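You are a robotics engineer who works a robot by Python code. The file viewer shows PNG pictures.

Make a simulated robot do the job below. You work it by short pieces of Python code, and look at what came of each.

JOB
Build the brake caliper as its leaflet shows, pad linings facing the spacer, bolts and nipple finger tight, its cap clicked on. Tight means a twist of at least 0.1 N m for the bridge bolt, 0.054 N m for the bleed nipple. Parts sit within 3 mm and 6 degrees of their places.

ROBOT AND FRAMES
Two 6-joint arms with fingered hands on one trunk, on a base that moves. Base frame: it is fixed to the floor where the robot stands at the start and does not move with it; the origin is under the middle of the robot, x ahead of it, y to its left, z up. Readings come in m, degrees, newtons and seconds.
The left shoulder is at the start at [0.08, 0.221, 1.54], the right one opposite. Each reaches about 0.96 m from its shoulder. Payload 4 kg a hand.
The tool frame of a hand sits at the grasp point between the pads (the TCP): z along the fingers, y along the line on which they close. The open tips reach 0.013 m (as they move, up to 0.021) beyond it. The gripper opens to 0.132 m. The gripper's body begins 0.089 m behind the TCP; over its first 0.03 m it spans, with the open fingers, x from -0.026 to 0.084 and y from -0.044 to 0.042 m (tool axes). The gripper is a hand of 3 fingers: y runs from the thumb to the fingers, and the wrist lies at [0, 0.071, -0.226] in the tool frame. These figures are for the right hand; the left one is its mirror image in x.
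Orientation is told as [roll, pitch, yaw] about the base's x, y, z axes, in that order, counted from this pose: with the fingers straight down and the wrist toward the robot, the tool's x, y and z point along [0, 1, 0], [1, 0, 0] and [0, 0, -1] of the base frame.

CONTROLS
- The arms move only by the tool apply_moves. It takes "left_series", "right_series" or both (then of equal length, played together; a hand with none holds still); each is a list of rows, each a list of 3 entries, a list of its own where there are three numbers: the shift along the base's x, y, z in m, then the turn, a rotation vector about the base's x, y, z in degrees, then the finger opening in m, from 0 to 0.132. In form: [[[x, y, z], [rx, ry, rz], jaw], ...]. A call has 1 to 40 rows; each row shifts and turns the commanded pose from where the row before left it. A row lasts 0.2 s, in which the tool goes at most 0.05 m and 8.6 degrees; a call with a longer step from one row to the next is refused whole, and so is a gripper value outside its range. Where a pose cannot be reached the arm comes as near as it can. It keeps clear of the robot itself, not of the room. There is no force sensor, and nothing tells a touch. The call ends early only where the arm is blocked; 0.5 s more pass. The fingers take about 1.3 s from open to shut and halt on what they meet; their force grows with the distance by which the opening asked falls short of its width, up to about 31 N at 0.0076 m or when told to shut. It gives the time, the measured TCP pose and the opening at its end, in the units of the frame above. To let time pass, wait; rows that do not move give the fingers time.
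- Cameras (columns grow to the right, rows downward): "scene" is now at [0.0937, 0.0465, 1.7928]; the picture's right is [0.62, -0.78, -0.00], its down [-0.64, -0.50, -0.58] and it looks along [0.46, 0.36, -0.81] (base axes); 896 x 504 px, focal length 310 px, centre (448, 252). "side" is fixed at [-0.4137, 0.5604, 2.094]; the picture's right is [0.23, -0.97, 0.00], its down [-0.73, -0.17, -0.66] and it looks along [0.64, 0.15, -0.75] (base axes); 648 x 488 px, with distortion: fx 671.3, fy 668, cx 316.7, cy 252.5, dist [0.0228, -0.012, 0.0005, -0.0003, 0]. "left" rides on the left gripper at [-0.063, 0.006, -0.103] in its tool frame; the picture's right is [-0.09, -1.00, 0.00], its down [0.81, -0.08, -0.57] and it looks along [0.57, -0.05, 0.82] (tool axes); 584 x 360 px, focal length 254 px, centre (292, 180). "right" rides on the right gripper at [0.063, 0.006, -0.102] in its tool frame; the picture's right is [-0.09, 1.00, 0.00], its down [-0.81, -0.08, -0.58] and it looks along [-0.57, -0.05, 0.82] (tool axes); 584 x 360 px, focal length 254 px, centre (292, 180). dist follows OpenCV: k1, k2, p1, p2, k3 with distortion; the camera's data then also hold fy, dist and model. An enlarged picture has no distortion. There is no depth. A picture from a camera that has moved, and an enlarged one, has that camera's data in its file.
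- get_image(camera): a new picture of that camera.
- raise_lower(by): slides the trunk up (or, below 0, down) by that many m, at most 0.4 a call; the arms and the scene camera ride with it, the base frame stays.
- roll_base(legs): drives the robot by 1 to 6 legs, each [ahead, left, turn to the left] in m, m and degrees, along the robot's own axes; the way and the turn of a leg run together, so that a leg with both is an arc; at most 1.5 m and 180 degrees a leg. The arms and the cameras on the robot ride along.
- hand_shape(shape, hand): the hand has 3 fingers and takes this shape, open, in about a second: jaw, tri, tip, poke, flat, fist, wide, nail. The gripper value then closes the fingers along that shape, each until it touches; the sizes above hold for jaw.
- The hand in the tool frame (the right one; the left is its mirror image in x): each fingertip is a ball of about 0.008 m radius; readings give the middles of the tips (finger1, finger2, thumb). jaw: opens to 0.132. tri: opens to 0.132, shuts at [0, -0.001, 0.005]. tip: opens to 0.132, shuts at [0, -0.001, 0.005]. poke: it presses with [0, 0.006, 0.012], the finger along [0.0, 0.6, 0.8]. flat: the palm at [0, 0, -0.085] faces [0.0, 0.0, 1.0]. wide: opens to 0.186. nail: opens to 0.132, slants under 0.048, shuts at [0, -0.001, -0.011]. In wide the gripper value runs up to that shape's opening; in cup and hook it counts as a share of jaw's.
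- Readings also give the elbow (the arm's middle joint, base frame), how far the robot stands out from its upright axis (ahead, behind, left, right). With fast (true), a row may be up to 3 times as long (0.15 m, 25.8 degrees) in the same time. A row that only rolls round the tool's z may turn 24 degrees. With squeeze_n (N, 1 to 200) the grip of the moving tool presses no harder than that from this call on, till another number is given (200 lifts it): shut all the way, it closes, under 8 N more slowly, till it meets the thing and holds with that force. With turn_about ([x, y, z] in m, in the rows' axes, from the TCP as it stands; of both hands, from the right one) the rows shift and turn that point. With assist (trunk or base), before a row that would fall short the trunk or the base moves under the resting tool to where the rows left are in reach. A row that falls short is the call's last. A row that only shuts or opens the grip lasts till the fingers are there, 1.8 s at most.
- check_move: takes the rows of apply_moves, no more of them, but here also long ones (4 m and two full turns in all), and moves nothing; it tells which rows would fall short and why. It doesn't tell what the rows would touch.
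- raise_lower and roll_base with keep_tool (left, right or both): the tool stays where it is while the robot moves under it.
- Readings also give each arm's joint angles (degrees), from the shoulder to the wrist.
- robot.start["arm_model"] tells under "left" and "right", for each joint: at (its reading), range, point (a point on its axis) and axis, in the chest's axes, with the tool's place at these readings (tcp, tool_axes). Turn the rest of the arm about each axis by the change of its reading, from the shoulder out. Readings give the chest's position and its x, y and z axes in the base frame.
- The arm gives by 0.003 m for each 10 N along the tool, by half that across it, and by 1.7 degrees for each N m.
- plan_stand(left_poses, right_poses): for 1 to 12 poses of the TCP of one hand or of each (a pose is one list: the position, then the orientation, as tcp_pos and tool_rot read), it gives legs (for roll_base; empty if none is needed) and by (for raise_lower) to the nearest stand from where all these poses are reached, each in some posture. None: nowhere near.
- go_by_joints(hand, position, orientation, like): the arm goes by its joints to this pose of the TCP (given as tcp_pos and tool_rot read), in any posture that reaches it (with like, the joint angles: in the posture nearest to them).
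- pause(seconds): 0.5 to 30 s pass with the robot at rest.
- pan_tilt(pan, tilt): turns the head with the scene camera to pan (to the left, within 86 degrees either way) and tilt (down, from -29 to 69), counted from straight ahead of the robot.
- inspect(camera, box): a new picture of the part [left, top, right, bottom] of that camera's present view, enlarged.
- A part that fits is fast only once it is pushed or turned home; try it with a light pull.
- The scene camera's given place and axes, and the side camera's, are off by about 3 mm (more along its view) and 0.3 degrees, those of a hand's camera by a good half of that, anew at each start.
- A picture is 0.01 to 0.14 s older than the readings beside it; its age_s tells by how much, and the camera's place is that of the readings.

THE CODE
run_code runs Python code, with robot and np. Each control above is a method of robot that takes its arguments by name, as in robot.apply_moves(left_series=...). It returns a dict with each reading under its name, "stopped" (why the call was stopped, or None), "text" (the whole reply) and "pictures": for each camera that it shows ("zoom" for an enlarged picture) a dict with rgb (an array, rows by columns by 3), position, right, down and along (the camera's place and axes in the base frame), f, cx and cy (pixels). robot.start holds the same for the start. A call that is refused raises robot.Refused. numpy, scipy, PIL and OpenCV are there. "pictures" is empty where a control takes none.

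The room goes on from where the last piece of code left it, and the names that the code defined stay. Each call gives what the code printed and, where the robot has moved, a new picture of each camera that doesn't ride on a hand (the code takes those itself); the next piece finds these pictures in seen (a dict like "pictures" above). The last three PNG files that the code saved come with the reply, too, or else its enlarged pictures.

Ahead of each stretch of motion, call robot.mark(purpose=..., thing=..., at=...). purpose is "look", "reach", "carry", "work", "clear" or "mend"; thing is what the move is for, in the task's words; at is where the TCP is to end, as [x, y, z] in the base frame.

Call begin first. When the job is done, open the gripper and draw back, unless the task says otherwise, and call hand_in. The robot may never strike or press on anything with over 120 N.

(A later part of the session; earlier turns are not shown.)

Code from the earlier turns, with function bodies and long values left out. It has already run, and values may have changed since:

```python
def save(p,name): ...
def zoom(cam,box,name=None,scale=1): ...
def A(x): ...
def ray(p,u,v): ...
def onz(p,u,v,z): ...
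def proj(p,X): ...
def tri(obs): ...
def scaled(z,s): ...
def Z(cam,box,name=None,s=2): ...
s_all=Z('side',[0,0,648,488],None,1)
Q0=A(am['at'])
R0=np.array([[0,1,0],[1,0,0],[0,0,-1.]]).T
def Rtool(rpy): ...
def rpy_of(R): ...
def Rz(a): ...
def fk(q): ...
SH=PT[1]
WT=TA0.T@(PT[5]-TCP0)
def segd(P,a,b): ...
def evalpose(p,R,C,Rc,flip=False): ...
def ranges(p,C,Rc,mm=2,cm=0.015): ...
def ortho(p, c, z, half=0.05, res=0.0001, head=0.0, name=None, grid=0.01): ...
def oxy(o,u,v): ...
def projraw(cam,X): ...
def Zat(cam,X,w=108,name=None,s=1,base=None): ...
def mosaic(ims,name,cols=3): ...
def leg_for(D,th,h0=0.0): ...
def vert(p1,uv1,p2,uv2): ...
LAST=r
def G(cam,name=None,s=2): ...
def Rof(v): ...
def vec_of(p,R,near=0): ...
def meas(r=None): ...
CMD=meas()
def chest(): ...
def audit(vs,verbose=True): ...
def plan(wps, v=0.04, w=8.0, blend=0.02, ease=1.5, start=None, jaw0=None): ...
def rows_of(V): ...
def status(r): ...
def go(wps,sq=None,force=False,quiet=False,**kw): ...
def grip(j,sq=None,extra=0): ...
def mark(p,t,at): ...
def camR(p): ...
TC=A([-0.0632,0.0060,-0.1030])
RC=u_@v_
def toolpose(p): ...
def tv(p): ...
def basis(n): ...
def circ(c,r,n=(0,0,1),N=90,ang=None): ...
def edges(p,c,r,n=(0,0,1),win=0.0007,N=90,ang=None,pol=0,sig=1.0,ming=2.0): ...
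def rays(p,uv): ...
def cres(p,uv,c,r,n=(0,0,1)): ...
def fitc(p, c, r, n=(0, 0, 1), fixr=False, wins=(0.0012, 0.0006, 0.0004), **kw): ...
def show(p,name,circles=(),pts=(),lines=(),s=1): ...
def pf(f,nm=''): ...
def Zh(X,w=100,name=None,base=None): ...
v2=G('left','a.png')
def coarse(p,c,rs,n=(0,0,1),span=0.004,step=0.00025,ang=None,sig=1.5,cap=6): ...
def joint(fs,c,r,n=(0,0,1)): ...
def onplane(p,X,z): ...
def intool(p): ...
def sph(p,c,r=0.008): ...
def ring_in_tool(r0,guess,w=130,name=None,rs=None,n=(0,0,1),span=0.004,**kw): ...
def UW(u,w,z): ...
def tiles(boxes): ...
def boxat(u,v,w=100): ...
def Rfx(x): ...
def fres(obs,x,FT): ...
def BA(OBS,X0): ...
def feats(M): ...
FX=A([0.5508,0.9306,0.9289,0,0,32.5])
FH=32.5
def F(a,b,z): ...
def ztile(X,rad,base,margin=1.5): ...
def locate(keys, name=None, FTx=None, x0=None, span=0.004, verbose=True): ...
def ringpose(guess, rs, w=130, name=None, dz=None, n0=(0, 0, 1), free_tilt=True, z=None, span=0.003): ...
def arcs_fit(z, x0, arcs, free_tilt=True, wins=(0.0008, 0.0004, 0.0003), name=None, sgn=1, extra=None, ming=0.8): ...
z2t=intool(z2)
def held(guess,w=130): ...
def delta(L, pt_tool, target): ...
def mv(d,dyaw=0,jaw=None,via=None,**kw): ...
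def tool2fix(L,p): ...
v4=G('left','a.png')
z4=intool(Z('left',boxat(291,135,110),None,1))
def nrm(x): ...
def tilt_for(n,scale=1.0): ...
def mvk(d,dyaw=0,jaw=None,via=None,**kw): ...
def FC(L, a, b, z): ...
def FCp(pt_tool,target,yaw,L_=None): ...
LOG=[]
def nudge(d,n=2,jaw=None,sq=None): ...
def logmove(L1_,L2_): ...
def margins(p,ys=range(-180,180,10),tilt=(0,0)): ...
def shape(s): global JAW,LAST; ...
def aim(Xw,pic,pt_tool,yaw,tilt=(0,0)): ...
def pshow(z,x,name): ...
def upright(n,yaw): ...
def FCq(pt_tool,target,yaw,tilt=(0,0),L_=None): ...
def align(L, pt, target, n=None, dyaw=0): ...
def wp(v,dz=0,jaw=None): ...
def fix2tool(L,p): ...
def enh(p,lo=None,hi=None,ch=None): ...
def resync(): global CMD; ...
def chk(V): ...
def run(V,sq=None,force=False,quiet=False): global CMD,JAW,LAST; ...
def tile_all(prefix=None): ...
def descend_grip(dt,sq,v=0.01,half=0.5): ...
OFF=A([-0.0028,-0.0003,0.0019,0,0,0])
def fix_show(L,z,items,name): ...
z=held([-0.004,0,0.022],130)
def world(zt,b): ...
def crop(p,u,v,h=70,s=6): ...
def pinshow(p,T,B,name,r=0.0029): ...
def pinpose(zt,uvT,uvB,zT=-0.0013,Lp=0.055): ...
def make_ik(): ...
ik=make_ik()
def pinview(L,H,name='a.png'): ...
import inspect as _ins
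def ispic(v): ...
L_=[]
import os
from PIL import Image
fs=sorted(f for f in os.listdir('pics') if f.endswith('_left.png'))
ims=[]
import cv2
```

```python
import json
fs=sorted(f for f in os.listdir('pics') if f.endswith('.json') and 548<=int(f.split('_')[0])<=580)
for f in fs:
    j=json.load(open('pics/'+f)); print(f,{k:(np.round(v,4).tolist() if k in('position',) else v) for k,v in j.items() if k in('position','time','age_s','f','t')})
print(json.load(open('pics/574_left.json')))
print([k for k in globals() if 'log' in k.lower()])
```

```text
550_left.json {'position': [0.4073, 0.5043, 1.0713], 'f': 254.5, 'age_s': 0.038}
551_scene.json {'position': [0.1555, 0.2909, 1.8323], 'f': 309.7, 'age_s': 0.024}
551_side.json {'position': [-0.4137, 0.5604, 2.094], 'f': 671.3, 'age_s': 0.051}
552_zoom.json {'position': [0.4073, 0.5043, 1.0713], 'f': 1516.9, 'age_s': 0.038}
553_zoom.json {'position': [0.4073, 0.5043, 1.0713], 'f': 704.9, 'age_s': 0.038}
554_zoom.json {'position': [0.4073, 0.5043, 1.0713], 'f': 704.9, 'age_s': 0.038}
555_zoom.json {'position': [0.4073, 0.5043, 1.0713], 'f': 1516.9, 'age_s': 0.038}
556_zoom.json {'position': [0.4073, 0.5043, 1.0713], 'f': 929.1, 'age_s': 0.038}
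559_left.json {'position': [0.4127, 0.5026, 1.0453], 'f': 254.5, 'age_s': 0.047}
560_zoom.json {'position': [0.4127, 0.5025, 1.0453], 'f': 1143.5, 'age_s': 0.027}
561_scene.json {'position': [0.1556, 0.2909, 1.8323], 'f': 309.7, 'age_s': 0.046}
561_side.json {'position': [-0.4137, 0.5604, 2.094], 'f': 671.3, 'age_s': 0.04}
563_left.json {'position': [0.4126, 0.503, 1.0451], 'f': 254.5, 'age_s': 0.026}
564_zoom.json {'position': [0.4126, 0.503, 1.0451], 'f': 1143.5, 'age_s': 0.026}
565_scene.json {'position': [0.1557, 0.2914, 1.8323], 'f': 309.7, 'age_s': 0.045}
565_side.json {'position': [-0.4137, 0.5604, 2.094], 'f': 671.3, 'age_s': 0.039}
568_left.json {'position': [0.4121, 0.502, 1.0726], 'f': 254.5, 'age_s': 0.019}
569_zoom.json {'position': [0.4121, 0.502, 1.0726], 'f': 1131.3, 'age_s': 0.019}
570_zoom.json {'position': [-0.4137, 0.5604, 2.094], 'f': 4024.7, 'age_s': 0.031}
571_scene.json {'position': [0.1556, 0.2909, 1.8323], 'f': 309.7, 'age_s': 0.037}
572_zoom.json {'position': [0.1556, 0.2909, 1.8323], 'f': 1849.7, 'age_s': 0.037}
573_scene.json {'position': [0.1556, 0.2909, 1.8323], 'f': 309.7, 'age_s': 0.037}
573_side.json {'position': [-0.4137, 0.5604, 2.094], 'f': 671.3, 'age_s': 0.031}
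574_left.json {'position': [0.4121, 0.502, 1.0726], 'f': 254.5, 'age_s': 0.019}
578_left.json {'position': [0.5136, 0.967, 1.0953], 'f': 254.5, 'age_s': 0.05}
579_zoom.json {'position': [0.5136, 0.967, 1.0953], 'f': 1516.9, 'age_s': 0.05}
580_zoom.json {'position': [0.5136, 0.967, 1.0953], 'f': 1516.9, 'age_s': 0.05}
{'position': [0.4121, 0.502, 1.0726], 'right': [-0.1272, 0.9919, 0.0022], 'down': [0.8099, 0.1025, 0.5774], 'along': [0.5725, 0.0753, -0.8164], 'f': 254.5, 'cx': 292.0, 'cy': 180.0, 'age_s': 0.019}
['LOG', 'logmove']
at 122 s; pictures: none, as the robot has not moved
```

```python
ims=[np.array(Image.open('pics/%s_zoom.png'%k).convert('RGB')) for k in ('560','564','569')]
ims=[cv2.resize(i,(876,540),interpolation=cv2.INTER_CUBIC) for i in ims]
ims=[np.clip((i/255.)**0.7*255,0,255).astype('uint8') for i in ims]
mosaic(ims,'a.png',cols=2)
print(type(LOG),len(LOG)); 
for l in LOG[-6:]: print(l)
```

```text
<class 'list'> 11
(array([  0.5589,   0.9152,   0.9636,  -0.5709,  -1.0229, -60.    ]), array([  0.5615,   0.9143,   0.9593,   0.1399,  -1.9411, -60.0109]), array([ 1.6818, -2.1621, -4.2758]), array([ 2.6401, -2.5212, -5.0318]))
(array([  0.5615,   0.9143,   0.9593,   0.1399,  -1.9411, -60.0109]), array([  0.5606,   0.914 ,   0.9501,   0.1399,  -1.9411, -60.0109]), array([-0.8453,  0.2087, -9.2203]), array([-1.396 ,  0.0765, -7.7708]))
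(array([   0.5613,    0.9141,    0.9379,    0.    ,    0.    , -100.    ]), array([   0.5607,    0.9152,    0.9355,    0.    ,    0.    , -100.    ]), array([ 0.0501,  1.1786, -2.3378]), array([ 0.1806,  1.5115, -1.9397]))
(array([   0.5607,    0.9152,    0.9355,    0.    ,    0.    , -100.    ]), array([   0.5608,    0.9148,    0.9281,    0.    ,    0.    , -100.    ]), array([-0.134 , -0.3207, -7.3841]), array([ 0.1378, -0.001 , -7.8168]))
(array([  0.5413,   0.9477,   0.9403,   2.0114,   0.9293, -57.5   ]), array([  0.5412,   0.9469,   0.9367,   3.0342,  -3.4472, -57.4148]), array([-0.4764, -0.6194, -3.6154]), array([ 0.1644, -0.6394, -3.7528]))
(array([  0.5412,   0.9469,   0.9367,   3.0342,  -3.4472, -57.4148]), array([  0.5408,   0.9466,   0.9305,   3.0342,  -3.4472, -57.4148]), array([-0.518 ,  0.0055, -6.2296]), array([-1.067 ,  0.3968, -5.8549]))
at 122 s; pictures: a.png
```

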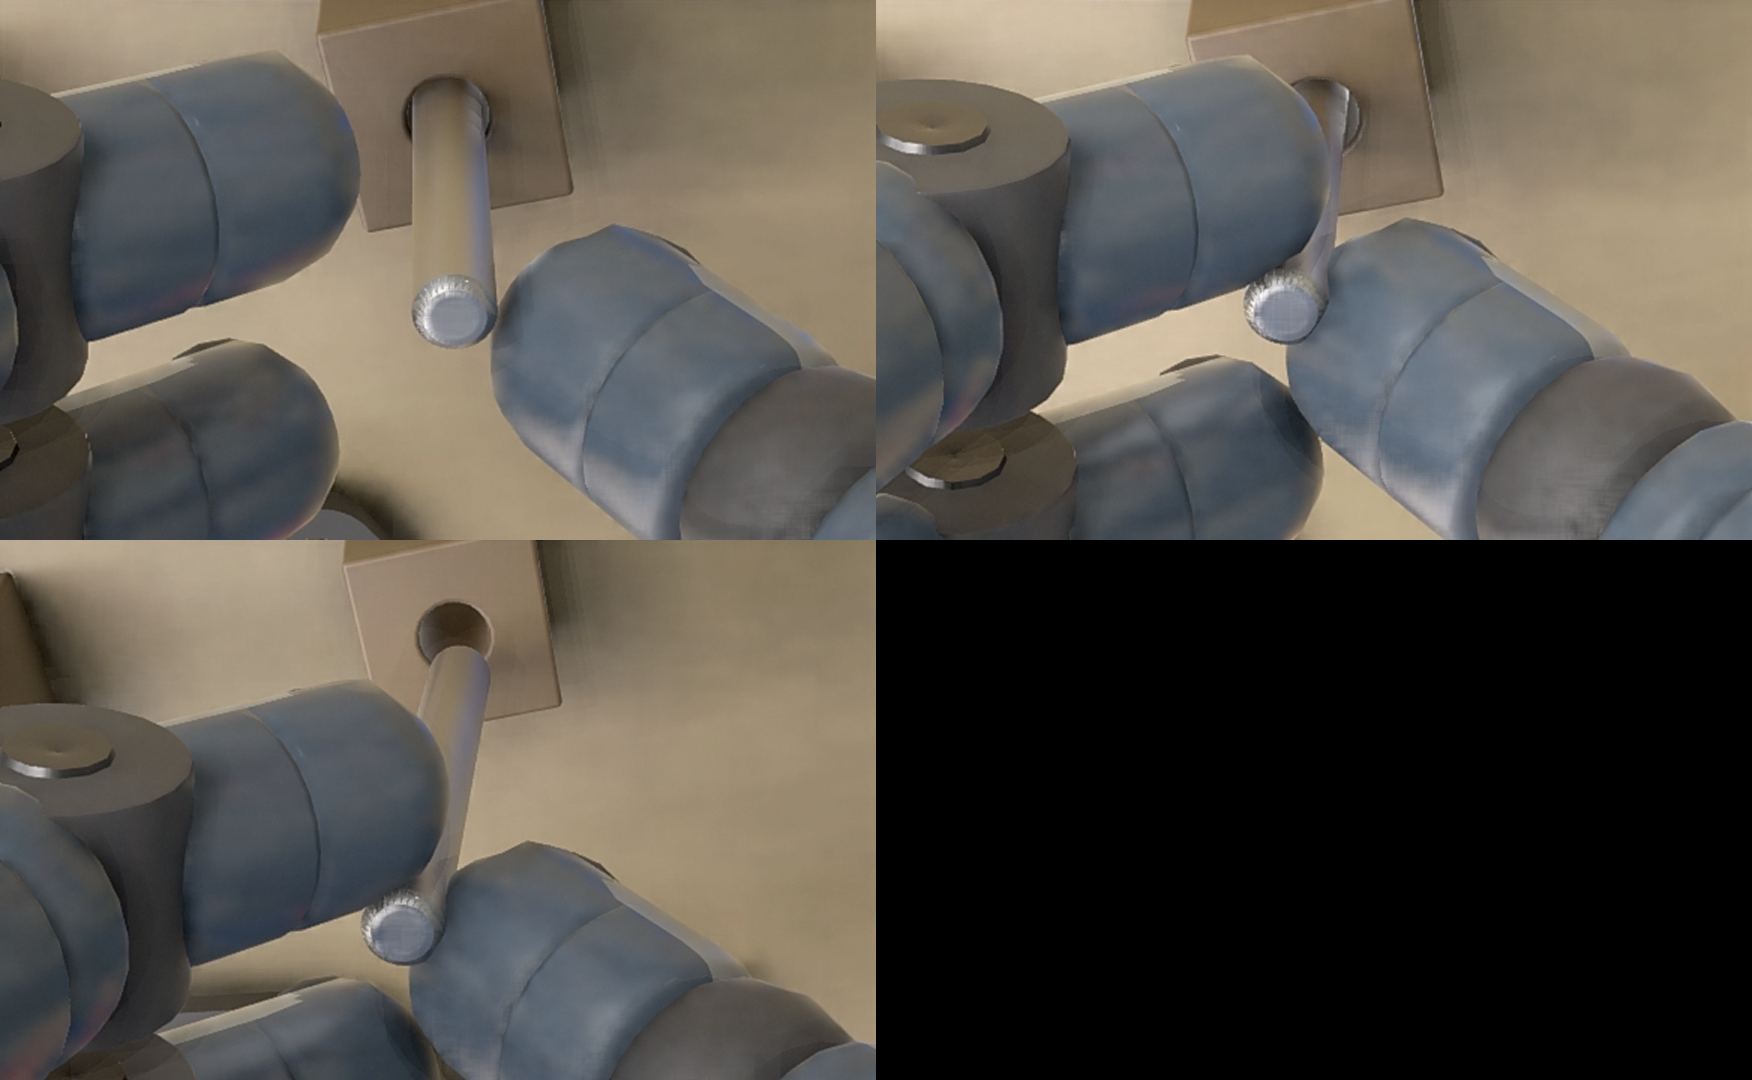

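```python
from scipy.spatial.transform import Rotation as Rot
am=robot.start['arm_model']['left']
print(am if not isinstance(am,dict) else {k:v for k,v in am.items()})
print('SH',SH,'WT',WT,'TC',TC); print(RC); print(Q0)
v=np.array([0.5,0.5,1.0,30,40,20.]); print(np.round(Rof(v),3)); print(np.round(Rot.from_rotvec([30,40,0],degrees=True).as_matrix()@Rot.from_euler('z',20,degrees=True).as_matrix()@R0,3))
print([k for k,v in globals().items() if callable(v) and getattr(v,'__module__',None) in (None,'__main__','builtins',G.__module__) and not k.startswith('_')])
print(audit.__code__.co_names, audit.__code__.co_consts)
```

```text
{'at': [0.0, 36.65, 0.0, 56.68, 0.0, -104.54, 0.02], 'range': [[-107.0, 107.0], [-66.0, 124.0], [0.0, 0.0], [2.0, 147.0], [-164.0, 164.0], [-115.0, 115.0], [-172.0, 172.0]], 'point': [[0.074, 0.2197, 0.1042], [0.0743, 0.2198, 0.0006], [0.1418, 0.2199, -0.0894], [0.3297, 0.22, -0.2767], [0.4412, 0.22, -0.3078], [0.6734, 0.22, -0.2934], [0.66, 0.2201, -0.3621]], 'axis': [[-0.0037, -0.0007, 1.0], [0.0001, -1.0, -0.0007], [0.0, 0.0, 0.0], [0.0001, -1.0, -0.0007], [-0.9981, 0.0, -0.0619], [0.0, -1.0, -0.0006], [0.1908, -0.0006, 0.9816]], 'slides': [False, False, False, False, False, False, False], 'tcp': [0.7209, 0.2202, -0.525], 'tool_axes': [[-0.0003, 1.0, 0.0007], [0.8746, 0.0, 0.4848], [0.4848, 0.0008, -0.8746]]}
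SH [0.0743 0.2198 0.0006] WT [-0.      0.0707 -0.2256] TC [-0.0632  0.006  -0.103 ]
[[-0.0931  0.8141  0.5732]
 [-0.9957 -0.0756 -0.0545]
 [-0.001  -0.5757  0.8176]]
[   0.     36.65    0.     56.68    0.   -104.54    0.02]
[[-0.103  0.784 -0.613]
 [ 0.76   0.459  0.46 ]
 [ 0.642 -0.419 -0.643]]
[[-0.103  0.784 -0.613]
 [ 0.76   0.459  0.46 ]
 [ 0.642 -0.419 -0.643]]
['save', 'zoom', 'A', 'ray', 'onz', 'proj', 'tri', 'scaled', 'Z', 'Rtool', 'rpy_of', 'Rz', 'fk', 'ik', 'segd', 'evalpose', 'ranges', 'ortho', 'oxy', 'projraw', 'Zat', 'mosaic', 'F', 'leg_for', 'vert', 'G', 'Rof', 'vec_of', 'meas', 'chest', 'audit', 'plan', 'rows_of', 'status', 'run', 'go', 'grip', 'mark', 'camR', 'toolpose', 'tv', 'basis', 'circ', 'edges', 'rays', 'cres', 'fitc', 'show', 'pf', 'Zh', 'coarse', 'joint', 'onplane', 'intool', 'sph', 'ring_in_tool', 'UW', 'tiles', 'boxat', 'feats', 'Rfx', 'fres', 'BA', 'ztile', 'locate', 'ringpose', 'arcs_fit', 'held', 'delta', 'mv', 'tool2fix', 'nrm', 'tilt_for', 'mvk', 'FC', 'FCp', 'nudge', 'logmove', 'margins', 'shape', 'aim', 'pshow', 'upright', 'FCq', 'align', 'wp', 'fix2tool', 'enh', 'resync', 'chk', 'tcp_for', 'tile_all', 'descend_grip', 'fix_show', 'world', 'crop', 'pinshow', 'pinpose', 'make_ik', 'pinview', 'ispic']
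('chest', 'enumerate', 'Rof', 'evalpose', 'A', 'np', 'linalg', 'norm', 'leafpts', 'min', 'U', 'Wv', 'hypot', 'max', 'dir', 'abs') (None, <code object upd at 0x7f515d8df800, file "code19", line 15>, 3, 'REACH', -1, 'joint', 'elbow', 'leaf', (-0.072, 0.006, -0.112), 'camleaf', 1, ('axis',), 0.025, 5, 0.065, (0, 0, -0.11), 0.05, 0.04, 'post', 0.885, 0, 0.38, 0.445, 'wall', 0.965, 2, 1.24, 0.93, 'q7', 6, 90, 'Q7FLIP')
at 122 s; pictures: none, as the robot has not moved
```

```python
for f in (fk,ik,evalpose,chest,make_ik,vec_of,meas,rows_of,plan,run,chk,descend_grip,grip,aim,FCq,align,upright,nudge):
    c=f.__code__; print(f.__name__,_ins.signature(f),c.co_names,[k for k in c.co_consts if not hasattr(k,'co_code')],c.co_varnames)
print(chest())
```

```text
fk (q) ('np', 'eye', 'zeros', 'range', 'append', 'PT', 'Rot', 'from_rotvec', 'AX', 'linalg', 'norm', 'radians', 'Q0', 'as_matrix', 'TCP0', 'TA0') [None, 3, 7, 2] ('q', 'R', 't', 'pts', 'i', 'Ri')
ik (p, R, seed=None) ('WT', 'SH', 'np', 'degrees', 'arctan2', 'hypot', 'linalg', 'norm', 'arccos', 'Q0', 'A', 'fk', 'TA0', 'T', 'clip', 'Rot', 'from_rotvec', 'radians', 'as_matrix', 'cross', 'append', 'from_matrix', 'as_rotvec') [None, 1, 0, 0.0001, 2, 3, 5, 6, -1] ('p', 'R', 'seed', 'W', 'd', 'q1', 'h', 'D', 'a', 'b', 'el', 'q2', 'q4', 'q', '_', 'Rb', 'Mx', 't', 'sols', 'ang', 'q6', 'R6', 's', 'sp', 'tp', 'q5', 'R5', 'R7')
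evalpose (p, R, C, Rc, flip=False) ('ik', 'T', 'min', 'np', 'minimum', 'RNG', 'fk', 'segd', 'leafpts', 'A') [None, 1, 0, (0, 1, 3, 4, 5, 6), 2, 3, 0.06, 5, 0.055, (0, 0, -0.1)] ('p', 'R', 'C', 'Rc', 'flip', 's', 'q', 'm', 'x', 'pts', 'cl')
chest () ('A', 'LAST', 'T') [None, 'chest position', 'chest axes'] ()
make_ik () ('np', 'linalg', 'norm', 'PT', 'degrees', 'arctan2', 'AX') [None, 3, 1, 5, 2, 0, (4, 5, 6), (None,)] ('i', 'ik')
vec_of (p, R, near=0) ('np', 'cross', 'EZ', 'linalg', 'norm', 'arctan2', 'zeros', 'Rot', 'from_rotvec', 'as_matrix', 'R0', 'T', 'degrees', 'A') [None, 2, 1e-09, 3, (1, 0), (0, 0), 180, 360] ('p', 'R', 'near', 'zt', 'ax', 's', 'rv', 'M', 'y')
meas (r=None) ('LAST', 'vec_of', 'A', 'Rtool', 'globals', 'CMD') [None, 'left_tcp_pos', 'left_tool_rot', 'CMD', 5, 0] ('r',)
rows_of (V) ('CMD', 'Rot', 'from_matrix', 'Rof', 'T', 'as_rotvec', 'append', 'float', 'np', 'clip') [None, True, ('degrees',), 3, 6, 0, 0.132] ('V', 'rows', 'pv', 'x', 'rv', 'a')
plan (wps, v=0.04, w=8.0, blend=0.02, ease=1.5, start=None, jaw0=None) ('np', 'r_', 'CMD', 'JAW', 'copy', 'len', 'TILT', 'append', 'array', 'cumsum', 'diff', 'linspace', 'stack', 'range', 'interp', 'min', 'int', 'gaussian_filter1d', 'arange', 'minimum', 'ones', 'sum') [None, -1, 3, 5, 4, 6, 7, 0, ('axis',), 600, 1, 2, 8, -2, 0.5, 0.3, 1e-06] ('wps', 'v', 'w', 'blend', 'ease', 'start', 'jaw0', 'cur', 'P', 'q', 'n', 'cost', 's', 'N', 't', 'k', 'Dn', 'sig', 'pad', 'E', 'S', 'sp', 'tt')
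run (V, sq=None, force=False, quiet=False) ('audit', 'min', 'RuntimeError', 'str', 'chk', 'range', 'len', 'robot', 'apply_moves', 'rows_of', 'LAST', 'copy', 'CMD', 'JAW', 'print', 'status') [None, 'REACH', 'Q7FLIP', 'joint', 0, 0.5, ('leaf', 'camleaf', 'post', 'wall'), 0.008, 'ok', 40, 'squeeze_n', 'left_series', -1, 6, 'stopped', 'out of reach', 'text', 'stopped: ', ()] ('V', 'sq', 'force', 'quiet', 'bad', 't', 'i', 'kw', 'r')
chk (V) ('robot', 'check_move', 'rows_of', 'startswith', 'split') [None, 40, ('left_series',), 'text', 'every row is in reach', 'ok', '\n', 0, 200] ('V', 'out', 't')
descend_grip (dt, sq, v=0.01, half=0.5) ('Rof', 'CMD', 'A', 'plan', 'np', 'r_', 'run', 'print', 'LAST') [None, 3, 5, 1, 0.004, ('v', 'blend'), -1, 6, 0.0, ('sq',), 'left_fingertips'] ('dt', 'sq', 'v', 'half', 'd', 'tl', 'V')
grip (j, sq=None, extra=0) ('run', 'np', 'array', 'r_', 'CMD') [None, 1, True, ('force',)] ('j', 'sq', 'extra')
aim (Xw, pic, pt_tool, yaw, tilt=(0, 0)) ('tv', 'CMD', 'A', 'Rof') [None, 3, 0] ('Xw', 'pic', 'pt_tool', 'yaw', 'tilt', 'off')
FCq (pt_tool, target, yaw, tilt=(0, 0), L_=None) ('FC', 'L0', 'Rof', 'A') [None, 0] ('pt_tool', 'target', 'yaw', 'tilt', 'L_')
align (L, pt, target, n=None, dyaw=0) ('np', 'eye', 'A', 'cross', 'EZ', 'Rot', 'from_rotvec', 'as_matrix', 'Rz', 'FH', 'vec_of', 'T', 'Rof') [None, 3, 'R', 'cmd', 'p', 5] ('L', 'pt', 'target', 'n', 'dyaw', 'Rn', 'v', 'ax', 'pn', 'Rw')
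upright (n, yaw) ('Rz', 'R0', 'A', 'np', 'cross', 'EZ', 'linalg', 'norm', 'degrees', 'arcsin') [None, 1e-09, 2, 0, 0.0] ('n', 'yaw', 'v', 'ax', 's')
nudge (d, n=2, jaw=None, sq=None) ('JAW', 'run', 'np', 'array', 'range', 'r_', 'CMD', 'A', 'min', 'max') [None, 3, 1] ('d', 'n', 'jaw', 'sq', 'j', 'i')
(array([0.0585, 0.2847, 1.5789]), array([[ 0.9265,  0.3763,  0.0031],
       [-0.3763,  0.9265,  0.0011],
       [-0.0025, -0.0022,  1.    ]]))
at 122 s; pictures: none, as the robot has not moved
```

```python
C,Rc=chest()
print(evalpose(CMD[:3],Rof(CMD),C,Rc))
def Rlevel(psi,pitch=90):
    # fingers heading psi, tool x down (pitch 90) ; pitch 0 = fingers down
    z=np.array([np.cos(np.radians(psi))*np.sin(np.radians(pitch)),np.sin(np.radians(psi))*np.sin(np.radians(pitch)),-np.cos(np.radians(pitch))])
    y=np.array([-np.sin(np.radians(psi)),np.cos(np.radians(psi)),0])
    return np.stack([np.cross(y,z),y,z],1)
for dz in (0,-0.1,-0.2):
  for psi in range(10,151,15):
    out=[]
    for flip in (False,True):
        e=evalpose(F(0.029,-0.014,0.035) if abs(F(0.029,0,0)[0]-FX[0])>0.01 else F(29,-14,35),Rlevel(psi),C+[0,0,dz],Rc,flip)
        out.append(None if e is None else (np.round(e[0]).astype(int).tolist(),round(float(e[1])),[np.round(x,3) for x in e[2:] if np.isscalar(x)]))
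    print(dz,psi,out)
```

```text
(array([  72.4209,   35.0904,    0.    ,   48.4517,  -26.0274,  -58.2183, -134.1612]), np.float64(34.579061212587476), np.float64(0.09376437742868468), [array([0.2101, 0.4605, 1.6824]), array([0.21  , 0.4603, 1.5788]), array([0.2514, 0.5099, 1.4867]), array([0.3677, 0.6496, 1.2935]), array([0.4345, 0.7299, 1.2434]), array([0.5821, 0.9077, 1.217 ]), array([0.5815, 0.9479, 1.1597])])
0 10 [None, None]
0 25 [None, None]
0 40 [None, None]
0 55 [None, None]
0 70 [([73, 18, 0, 26, 152, -49, -71], 12, [np.float64(0.087)]), ([73, 18, 0, 26, -28, 49, 109], 24, [np.float64(0.087)])]
0 85 [None, None]
0 100 [None, None]
0 115 [None, None]
0 130 [None, None]
0 145 [None, None]
-0.1 10 [None, None]
-0.1 25 [([95, 21, 0, 44, 91, -88, -25], 12, [np.float64(-0.045)]), ([95, 21, 0, 44, -89, 88, 155], 12, [np.float64(-0.045)])]
-0.1 40 [([90, 10, 0, 60, 98, -69, -22], 17, [np.float64(-0.009)]), ([90, 10, 0, 60, -82, 69, 158], 14, [np.float64(-0.009)])]
-0.1 55 [([83, 4, 0, 67, 107, -48, -25], 24, [np.float64(0.039)]), ([83, 4, 0, 67, -73, 48, 155], 17, [np.float64(0.039)])]
-0.1 70 [([73, 2, 0, 70, 129, -28, -42], 34, [np.float64(0.093)]), ([73, 2, 0, 70, -51, 28, 138], 34, [np.float64(0.093)])]
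-0.1 85 [([64, 5, 0, 67, -171, -19, -99], -7, [np.float64(0.142)]), ([64, 5, 0, 67, 9, 19, 81], 43, [np.float64(0.142)])]
-0.1 100 [([57, 11, 0, 58, -127, -32, -139], 33, [np.float64(0.176)]), ([57, 11, 0, 58, 53, 32, 41], 50, [np.float64(0.176)])]
-0.1 115 [([53, 22, 0, 42, -114, -50, -145], 27, [np.float64(0.194)]), ([53, 22, 0, 42, 66, 50, 35], 40, [np.float64(0.194)])]
-0.1 130 [None, None]
-0.1 145 [None, None]
-0.2 10 [([97, 25, 0, 57, 88, -104, -9], 10, [np.float64(-0.046)]), ([97, 25, 0, 57, -92, 104, 171], 1, [np.float64(-0.046)])]
-0.2 25 [([95, 13, 0, 73, 90, -88, -4], 12, [np.float64(-0.035)]), ([95, 13, 0, 73, -90, 88, 176], -4, [np.float64(-0.035)])]
-0.2 40 [([90, 5, 0, 84, 90, -68, -1], 17, [np.float64(-0.003)]), ([90, 5, 0, 84, -90, 68, 179], -7, [np.float64(-0.003)])]
-0.2 55 [([83, 0, 0, 90, 90, -46, -1], 24, [np.float64(0.039)]), ([83, 0, 0, 90, -90, 46, 179], -7, [np.float64(0.039)])]
-0.2 70 [([73, -2, 0, 92, 91, -21, -1], 34, [np.float64(0.092)]), ([73, -2, 0, 92, -89, 21, 179], -7, [np.float64(0.092)])]
-0.2 85 [([64, 0, 0, 89, -98, -3, -172], 0, [np.float64(0.146)]), ([64, 0, 0, 89, 82, 3, 8], 43, [np.float64(0.146)])]
-0.2 100 [([57, 6, 0, 83, -93, -25, -177], -5, [np.float64(0.182)]), ([57, 6, 0, 83, 87, 25, 3], 50, [np.float64(0.182)])]
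-0.2 115 [([53, 15, 0, 71, -94, -45, -174], -2, [np.float64(0.201)]), ([53, 15, 0, 71, 86, 45, 6], 54, [np.float64(0.201)])]
-0.2 130 [([51, 26, 0, 54, -95, -62, -169], 3, [np.float64(0.206)]), ([51, 26, 0, 54, 85, 62, 11], 52, [np.float64(0.206)])]
-0.2 145 [None, None]
at 122 s; pictures: none, as the robot has not moved
```

```python
Xp=np.array([0.55,0.635,0.895])
zs1=Zat('side',Xp,108,'a.png',2,base=s_all)
zc1=Zat('scene',Xp,100,'b.png',1.5)
print(zs1['rgb'].shape,zc1['rgb'].shape)
```

```text
(976, 1296, 3) (756, 1344, 3)
at 122 s; pictures: a.png, b.png
```

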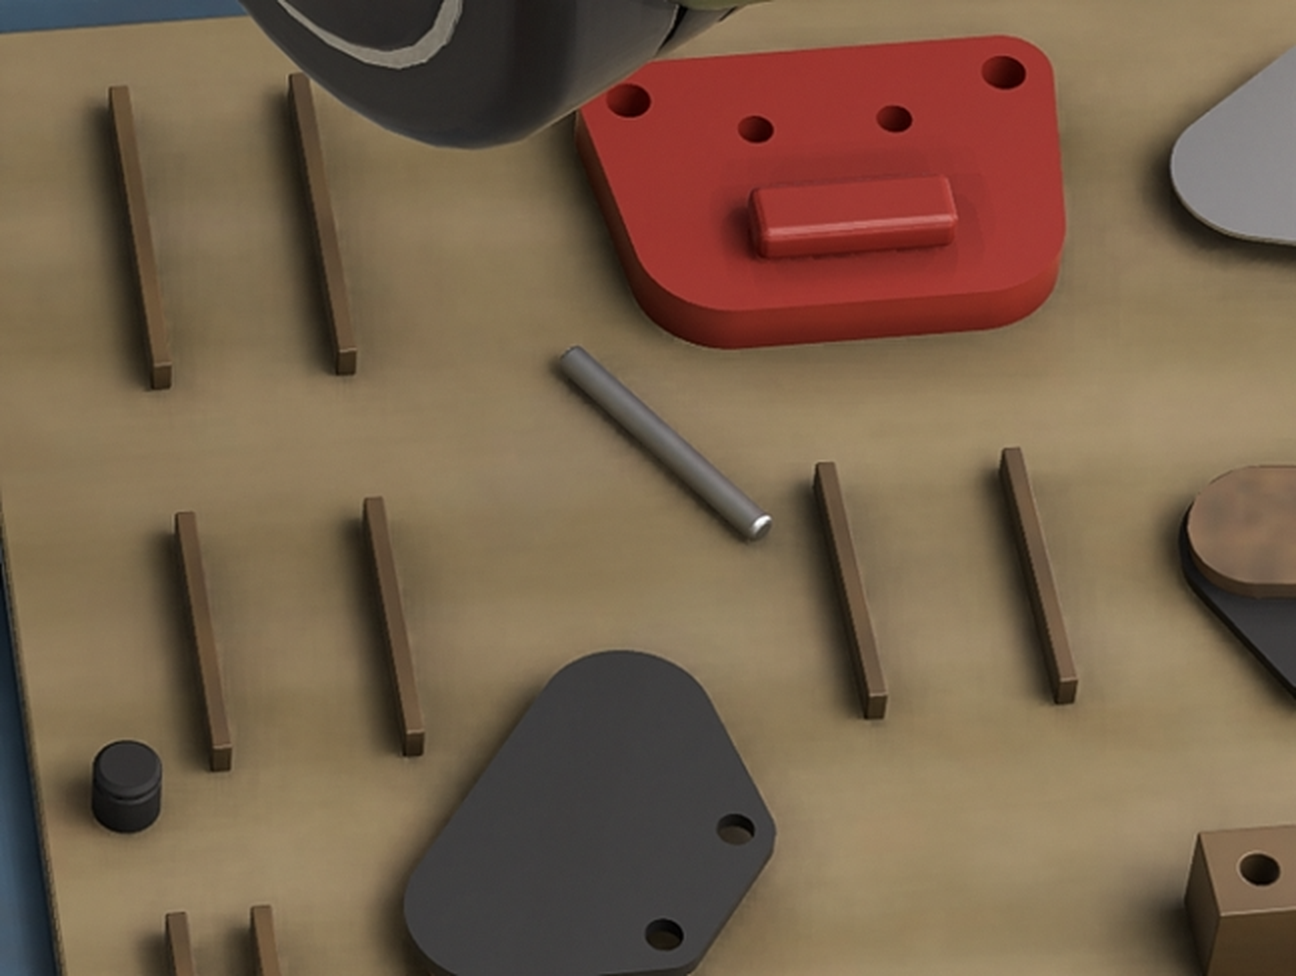

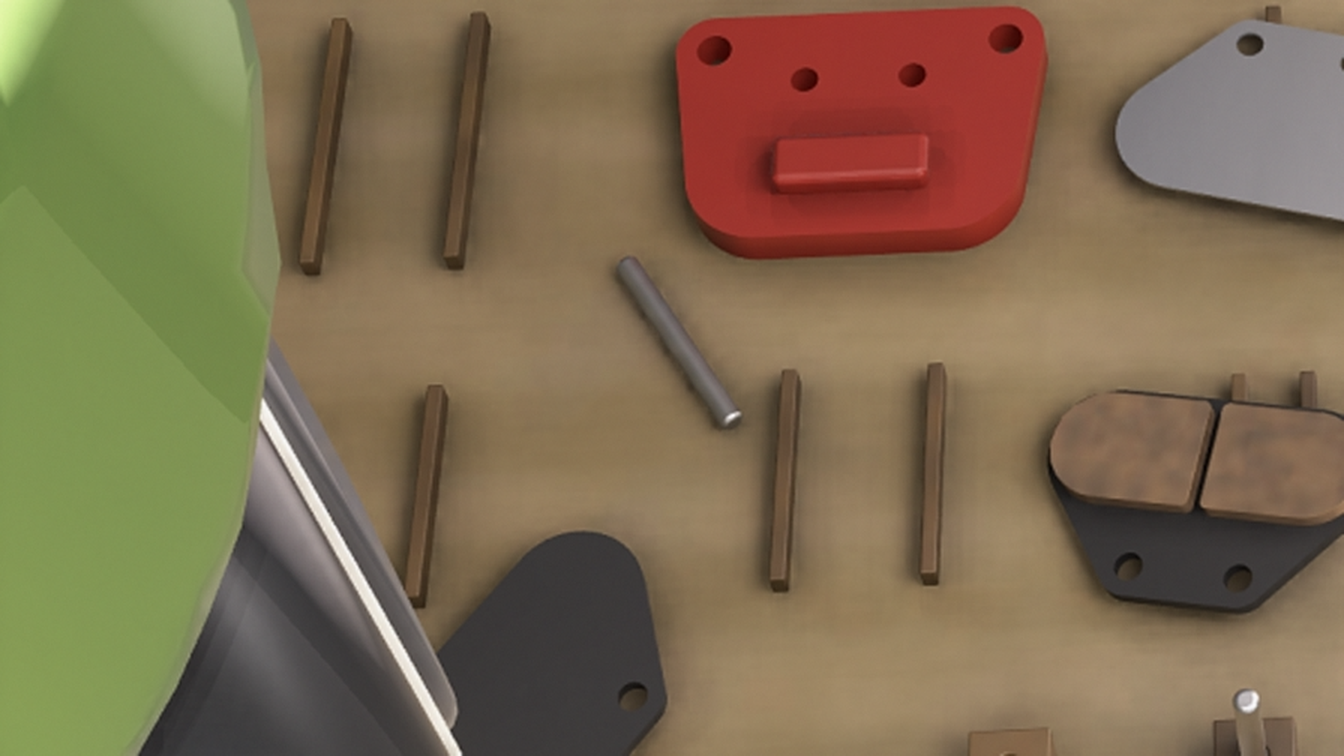

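```python
Ef,_e1=tri([(zs1,570,355),(zc1,626,263)]) if isinstance(tri([(zs1,570,355),(zc1,626,263)]),tuple) else (tri([(zs1,570,355),(zc1,626,263)]),0)
En=tri([(zs1,761,527),(zc1,731,419)]); En=En[0] if isinstance(En,tuple) else En
print(Ef,En,np.linalg.norm(Ef-En),np.degrees(np.arctan2(*(Ef-En)[[1,0]])))
zc_=(Ef[2]+En[2])/2
for pic,a,b in ((zs1,(570,355),(761,527)),(zc1,(626,263),(731,419))):
    f_=onz(pic,*a,zc_); n_=onz(pic,*b,zc_); print(f_,n_,np.linalg.norm(f_-n_),np.degrees(np.arctan2(*(f_-n_)[[1,0]])))
o=ortho(zc1,(Ef+En)/2,zc_+0.003,half=0.07,res=0.00015,head=55,name='a.png')
```

```text
[0.575  0.6569 0.8996] [0.542  0.6143 0.8995] 0.05395574407217705 52.22620308675581
[0.575  0.6568 0.8996] [0.5415 0.6139 0.8996] 0.05447356497069588 52.03825145523296
[0.5752 0.6571 0.8996] [0.5424 0.6147 0.8996] 0.05356804355320298 52.231507099214724
at 122 s; pictures: a.png
```

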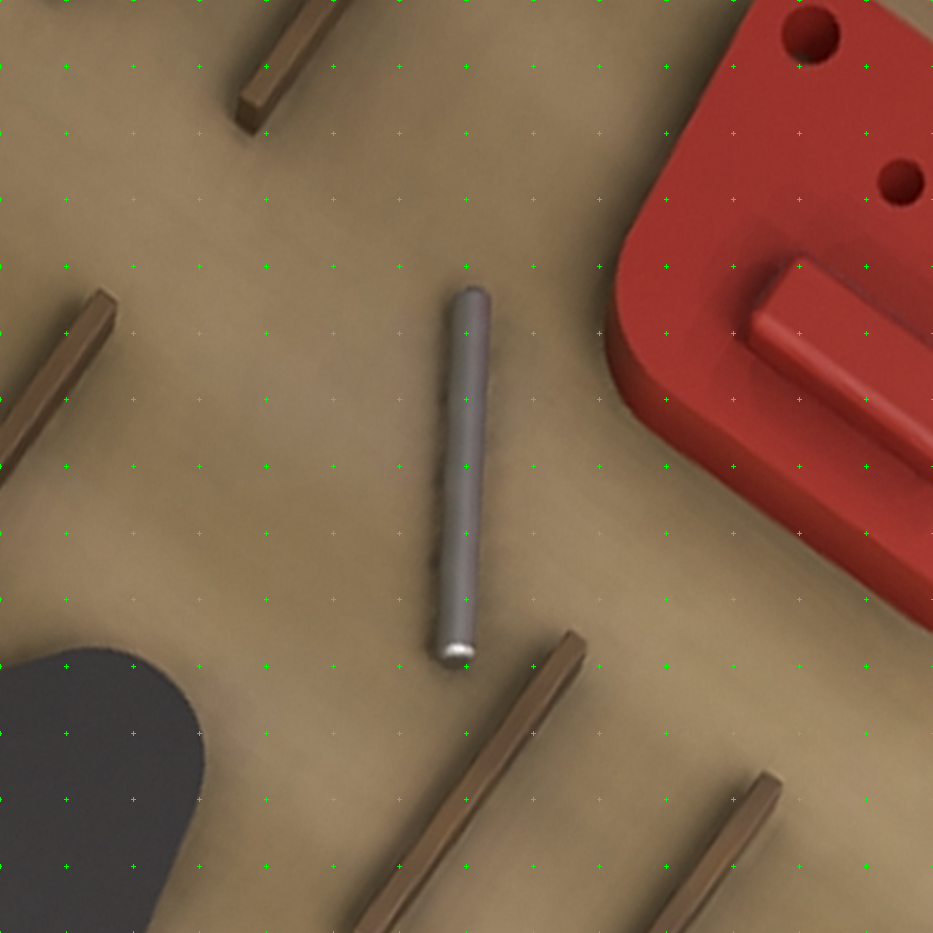

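```python
def loadp(n):
    j=json.load(open('pics/%s.json'%n)); p={k:(np.array(v) if isinstance(v,list) else v) for k,v in j.items()}
    p['rgb']=np.array(Image.open('pics/%s.png'%n).convert('RGB')); return p
pa=loadp('497_left'); pb=loadp('594_left'); pc=loadp('431_left')
im=np.vstack([cv2.resize(p['rgb'],None,fx=2,fy=2,interpolation=cv2.INTER_CUBIC) for p in (pa,pb)])
Image.fromarray(np.clip((im/255.)**0.75*255,0,255).astype('uint8')).save('a.png')
```

```text
at 122 s; pictures: a.png
```

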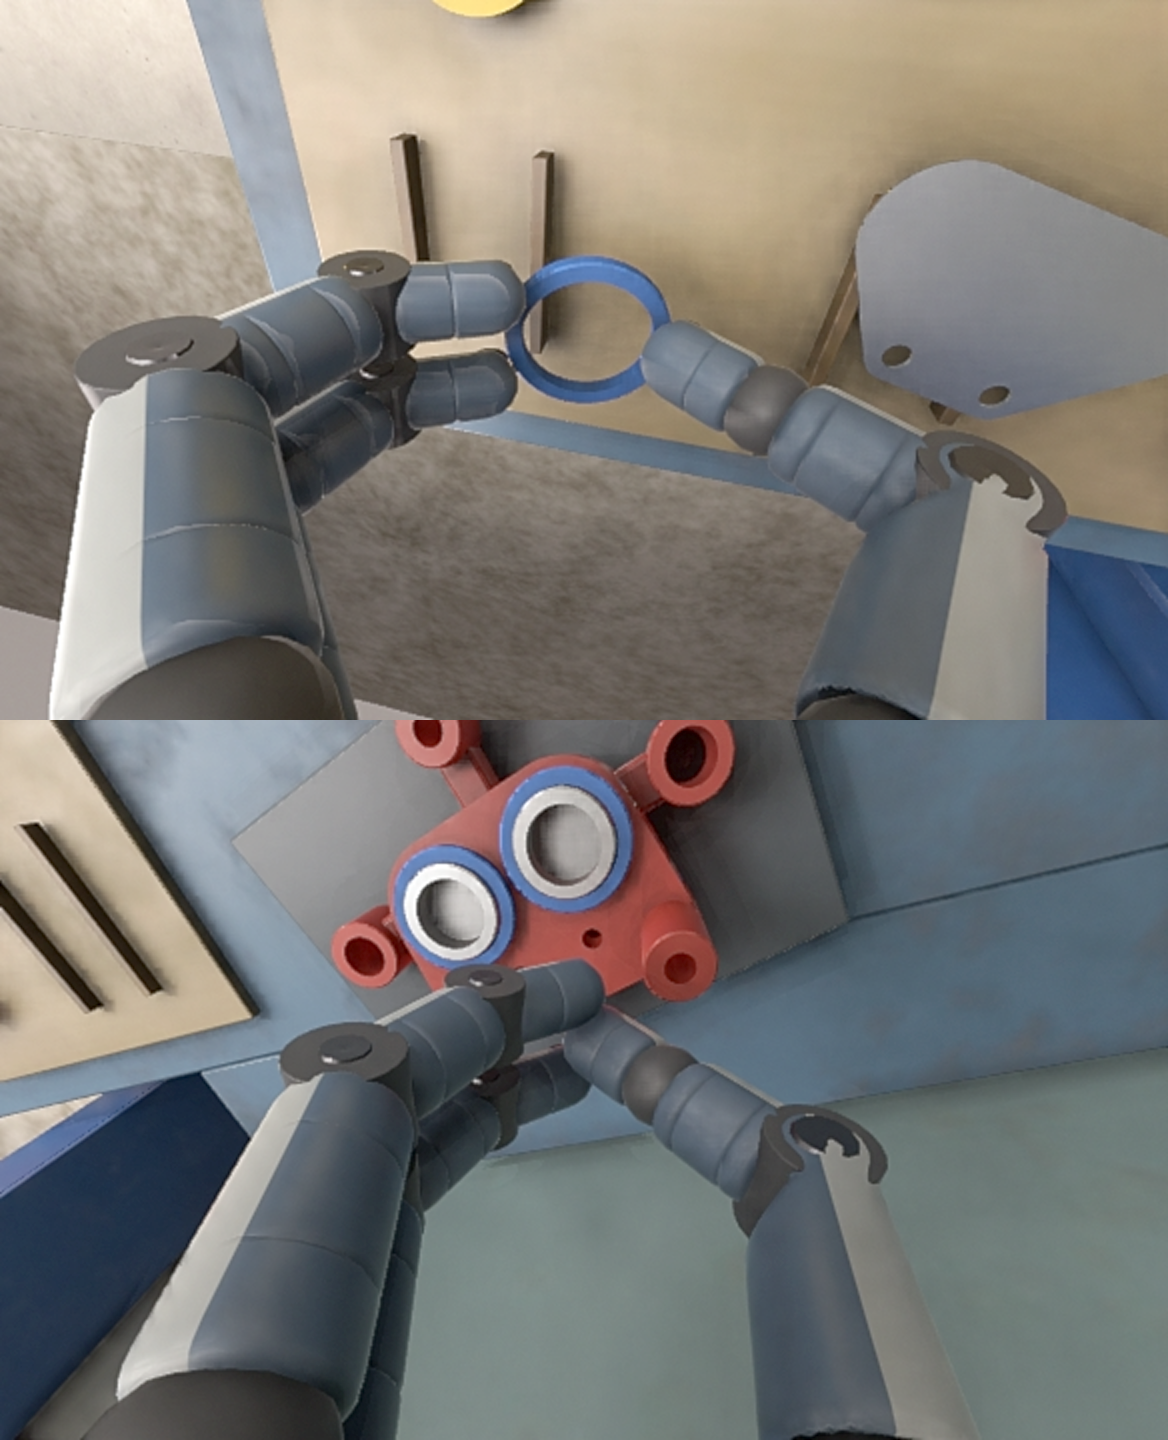

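```python
def onx(pt,u,v,x):
    r=ray(pt,u,v); r=np.asarray(r[1] if isinstance(r,tuple) else r); o=np.asarray(pt['position']); return (o+r*(x-o[0])/r[0])*1000
ta=intool(pa); tb=intool(pb)
xo=0.0012
for nm,pt,dv,items in (('nail36',ta,0,[('f1ball',488,298,-0.012),('DIPface',364,268,-0.0215),('PIPface',158,349,-0.024),('f2ball',483,383,0.012),('f2DIP',377,370,0.0025),('thball',680,357,0),('thIP',765,408,0),('thMCPface',990,472,-0.013)]),
                       ('tipshut',tb,720,[('f1ball',572,990,-0.012),('DIPface',484,980,-0.0215),('PIPface',346,1052,-0.024),('f2DIP',487,1080,0.0025),('thball',598,1040,0),('thIP',657,1080,0),('thMCPface',822,1133,-0.013)])):
    print(nm)
    for k,u,v,x in items: print('  ',k,np.round(onx(pt,u/2,(v-dv)/2,x+xo),1))
```

```text
nail36
   f1ball [-10.8  21.2  -8.3]
   DIPface [-20.3  41.8 -18.2]
   PIPface [-22.8  55.8 -50. ]
   f2ball [13.2 23.  -6.7]
   f2DIP [  3.7  43.2 -16.9]
   thball [  1.2 -22.3  -7. ]
   thIP [  1.2 -37.4 -23.3]
   thMCPface [-11.8 -59.6 -50.7]
tipshut
   f1ball [-10.8   3.9   8.7]
   DIPface [-20.3  21.5 -10.4]
   PIPface [-22.8  35.3 -43. ]
   f2DIP [  3.7  21.3 -10.4]
   thball [ 1.2 -3.6  6.7]
   thIP [  1.2 -16.7  -9. ]
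   thMCPface [-11.8 -38.2 -39.6]
at 122 s; pictures: none, as the robot has not moved
```

```python
def hand_caps(shape_,j):
    h=j/2
    if shape_=='tip':
        f=[(8+h,5),(25.5+h*0.9,-12),(39+h*0.7,-44),(28,-95)]; t=[(-9-h,4),(-22-h*0.9,-10.5),(-43-h*0.7,-41),(-28,-95)]
    else:
        k=j/36
        f=[(8+h,-11+2*k),(30+14*k,-17-2*k),(48+8*k,-47-3*k),(28,-95)]; t=[(-9-h,-11+2*k),(-26-13*k,-23-1*k),(-52-8*k,-48-3*k),(-28,-95)]
    caps=[]
    for x in (-12,12):
        for i,r in enumerate((8.3,9.5,12)): caps.append((np.r_[x,f[i]],np.r_[x,f[i+1]],r))
        caps.append((np.r_[x,f[1]],np.r_[x,f[1]],10)); caps.append((np.r_[x,f[2]],np.r_[x,f[2]],13.5))
    for i,r in enumerate((8.3,9.5,13)): caps.append((np.r_[0,t[i]],np.r_[0,t[i+1]],r))
    return caps
def cyl_d(P,c,r,ztop):
    dr=np.hypot(P[:,0]-c[0],P[:,1]-c[1])-r; dz=P[:,2]-ztop
    return np.where((dr>0)&(dz>0),np.hypot(dr,dz),np.maximum(dr,dz))
FIXC=[((39,38),9,33.2),((39,-38),9,33.2),((0,20.5),14,7),((0,-20.5),14,7),((-2,62),12,-4),((-2,-62),12,-4),((0,0),46,0)]
def clear_fix(Rf,pf_,caps,obs=FIXC):
    best=(1e9,None)
    for k,(a,b,r) in enumerate(caps):
        P=(a+np.linspace(0,1,12)[:,None]*(b-a))@Rf.T+pf_
        for i,o in enumerate(obs):
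            d=cyl_d(P,*o).min()-r
            if d<best[0]: best=(d,k,i)
    return best
RzF=Rot.from_euler('z',-FH if abs(FH)>3 else -np.degrees(FH),degrees=True).as_matrix()
print('FH',FH)
for hole in ((29,14),(29,-14)):
    out=[]
    for yaw in range(-140,-29,10):
        Rf=RzF@Rof(np.r_[0,0,0,0,0,yaw])
        for zb in np.arange(45,10,-0.5):
            pf_=np.r_[hole,zb]-Rf@np.r_[-6,-0.5,4.5]
            if min(clear_fix(Rf,pf_,hand_caps('tip',j))[0] for j in (0,8))<1.5: break
        out.append((yaw,float(zb)))
    print(hole,out)
for hole in ((29,14),(29,-14)):
    for psi in range(105,141,5):
        Rf=RzF@Rlevel(psi); res=[]
        for zt_ in (36,33,30):
            pf_=np.r_[hole,zt_]-Rf@np.r_[0,-0.5,-5]
            res.append([np.round(min([clear_fix(Rf,pf_,hand_caps('nail',j),FIXC[s]) for j in (3,10)])[0],1) for s in (slice(0,2),slice(2,7))])
        print(hole,psi,np.array(res).tolist())
```

```text
FH 32.5
(29, 14) [(-140, 17.0), (-130, 17.0), (-120, 16.5), (-110, 22.5), (-100, 34.5), (-90, 38.5), (-80, 40.5), (-70, 41.5), (-60, 41.5), (-50, 41.5), (-40, 41.5), (-30, 40.5)]
(29, -14) [(-140, 39.5), (-130, 42.0), (-120, 43.0), (-110, 43.5), (-100, 43.5), (-90, 43.5), (-80, 43.5), (-70, 43.0), (-60, 42.5), (-50, 39.5), (-40, 40.5), (-30, 42.0)]
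(29, 14) 105 [[0.6, 7.0], [0.3, 4.0], [0.3, 1.0]]
(29, 14) 110 [[3.3, 7.0], [3.1, 4.0], [3.1, 1.0]]
(29, 14) 115 [[6.3, 6.9], [6.1, 4.0], [6.1, 1.0]]
(29, 14) 120 [[9.7, 5.6], [9.5, 3.0], [9.5, 0.5]]
(29, 14) 125 [[12.0, 4.8], [11.8, 2.0], [11.8, -0.6]]
(29, 14) 130 [[10.8, 4.5], [10.6, 1.7], [10.6, -1.1]]
(29, 14) 135 [[9.7, 4.5], [9.5, 1.7], [9.5, -1.0]]
(29, 14) 140 [[8.5, 5.0], [8.2, 2.3], [8.2, -0.3]]
(29, -14) 105 [[-6.5, 7.0], [-8.5, 4.0], [-10.0, 1.0]]
(29, -14) 110 [[-5.5, 7.0], [-7.8, 4.0], [-7.8, 1.0]]
(29, -14) 115 [[-4.5, 7.0], [-5.7, 4.0], [-5.7, 1.0]]
(29, -14) 120 [[-2.9, 7.0], [-3.7, 4.0], [-3.7, 1.0]]
(29, -14) 125 [[-1.1, 7.0], [-1.7, 4.0], [-1.7, 1.0]]
(29, -14) 130 [[0.6, 7.0], [0.1, 4.0], [0.1, 1.0]]
(29, -14) 135 [[2.2, 7.0], [1.8, 4.0], [1.8, 1.0]]
(29, -14) 140 [[3.7, 7.0], [3.4, 4.0], [3.4, 1.0]]
at 122 s; pictures: none, as the robot has not moved
```

```python
PIN2=np.array([0.489,0.459,0.943])
yaw=-78
Rw=Rof(np.r_[0,0,0,0,0,yaw])
ph=PIN2-Rw@np.array([-0.0066,0.0014,0.019])-OFF[:3]
print(ph)
V=plan([(0.545,0.72,1.0,-85,0.008,0,0),(ph[0]+0.003,ph[1]+0.03,0.985,yaw,0.014,0,0),(ph[0],ph[1],ph[2],yaw,0.014,0,0)],v=0.045)
print(len(V)); print(audit(V)); print(chk(V))
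```

```text
[0.498  0.462  0.9601]
13
{'joint': (6.888, 12), 'elbow': (55.458, 0), 'leaf': (0.093, 0), 'camleaf': (0.084, 2), 'post': (0.072, 4), 'wall': (0.063, 0)}
ok
at 122 s; pictures: scene, side
```

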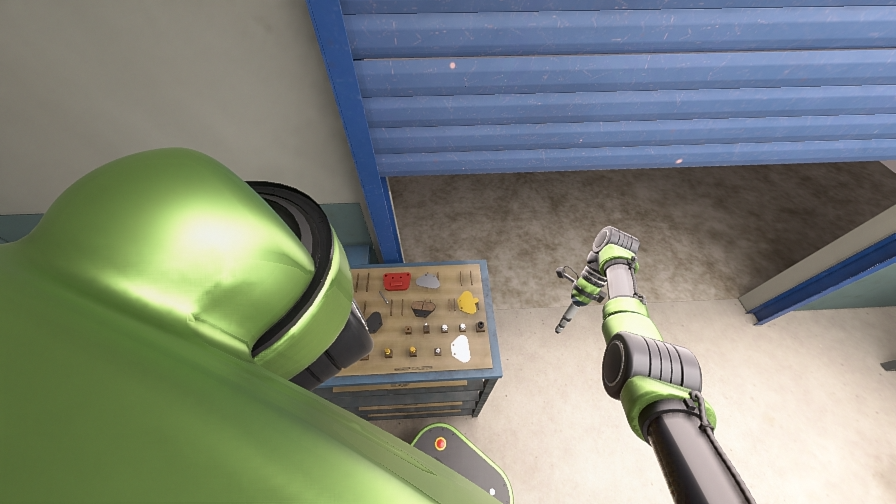

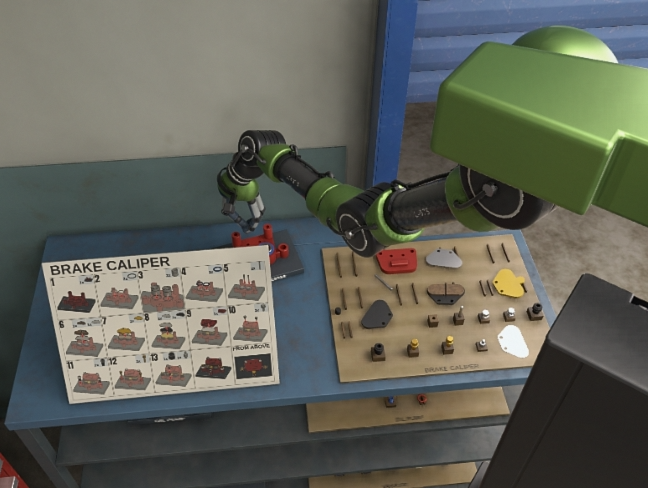

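```python
mark('reach','pin',[0.498,0.462,0.937])
run(V)
v9=G('left'); 
z9=Zat('left',PIN2-[0,0,0.012],130,None,1,base=v9)
save(scaled(z9,2),'a.png'); save(scaled(v9,2),'b.png')
print(tv(v9)-CMD, LAST['left_fingertips'])
```

```text
t 124.8 stop None | tcp [0.4961 0.4631 0.9633] tilt [ 0.26 -0.25] yaw -78.1 | meas-cmd mm [-1.9  1.1  3.2] [ 0.26 -0.25 -0.1 ] | open 0.0125 trunk 1.5784
[-0.0014  0.0017  0.0024  0.1656 -0.2073 -0.0833] [[-0.0121, 0.0147, 0.0048], [0.0117, 0.0152, 0.0052], [0.0008, -0.0152, 0.0038]]
at 125 s; pictures: scene, side, a.png, b.png
```

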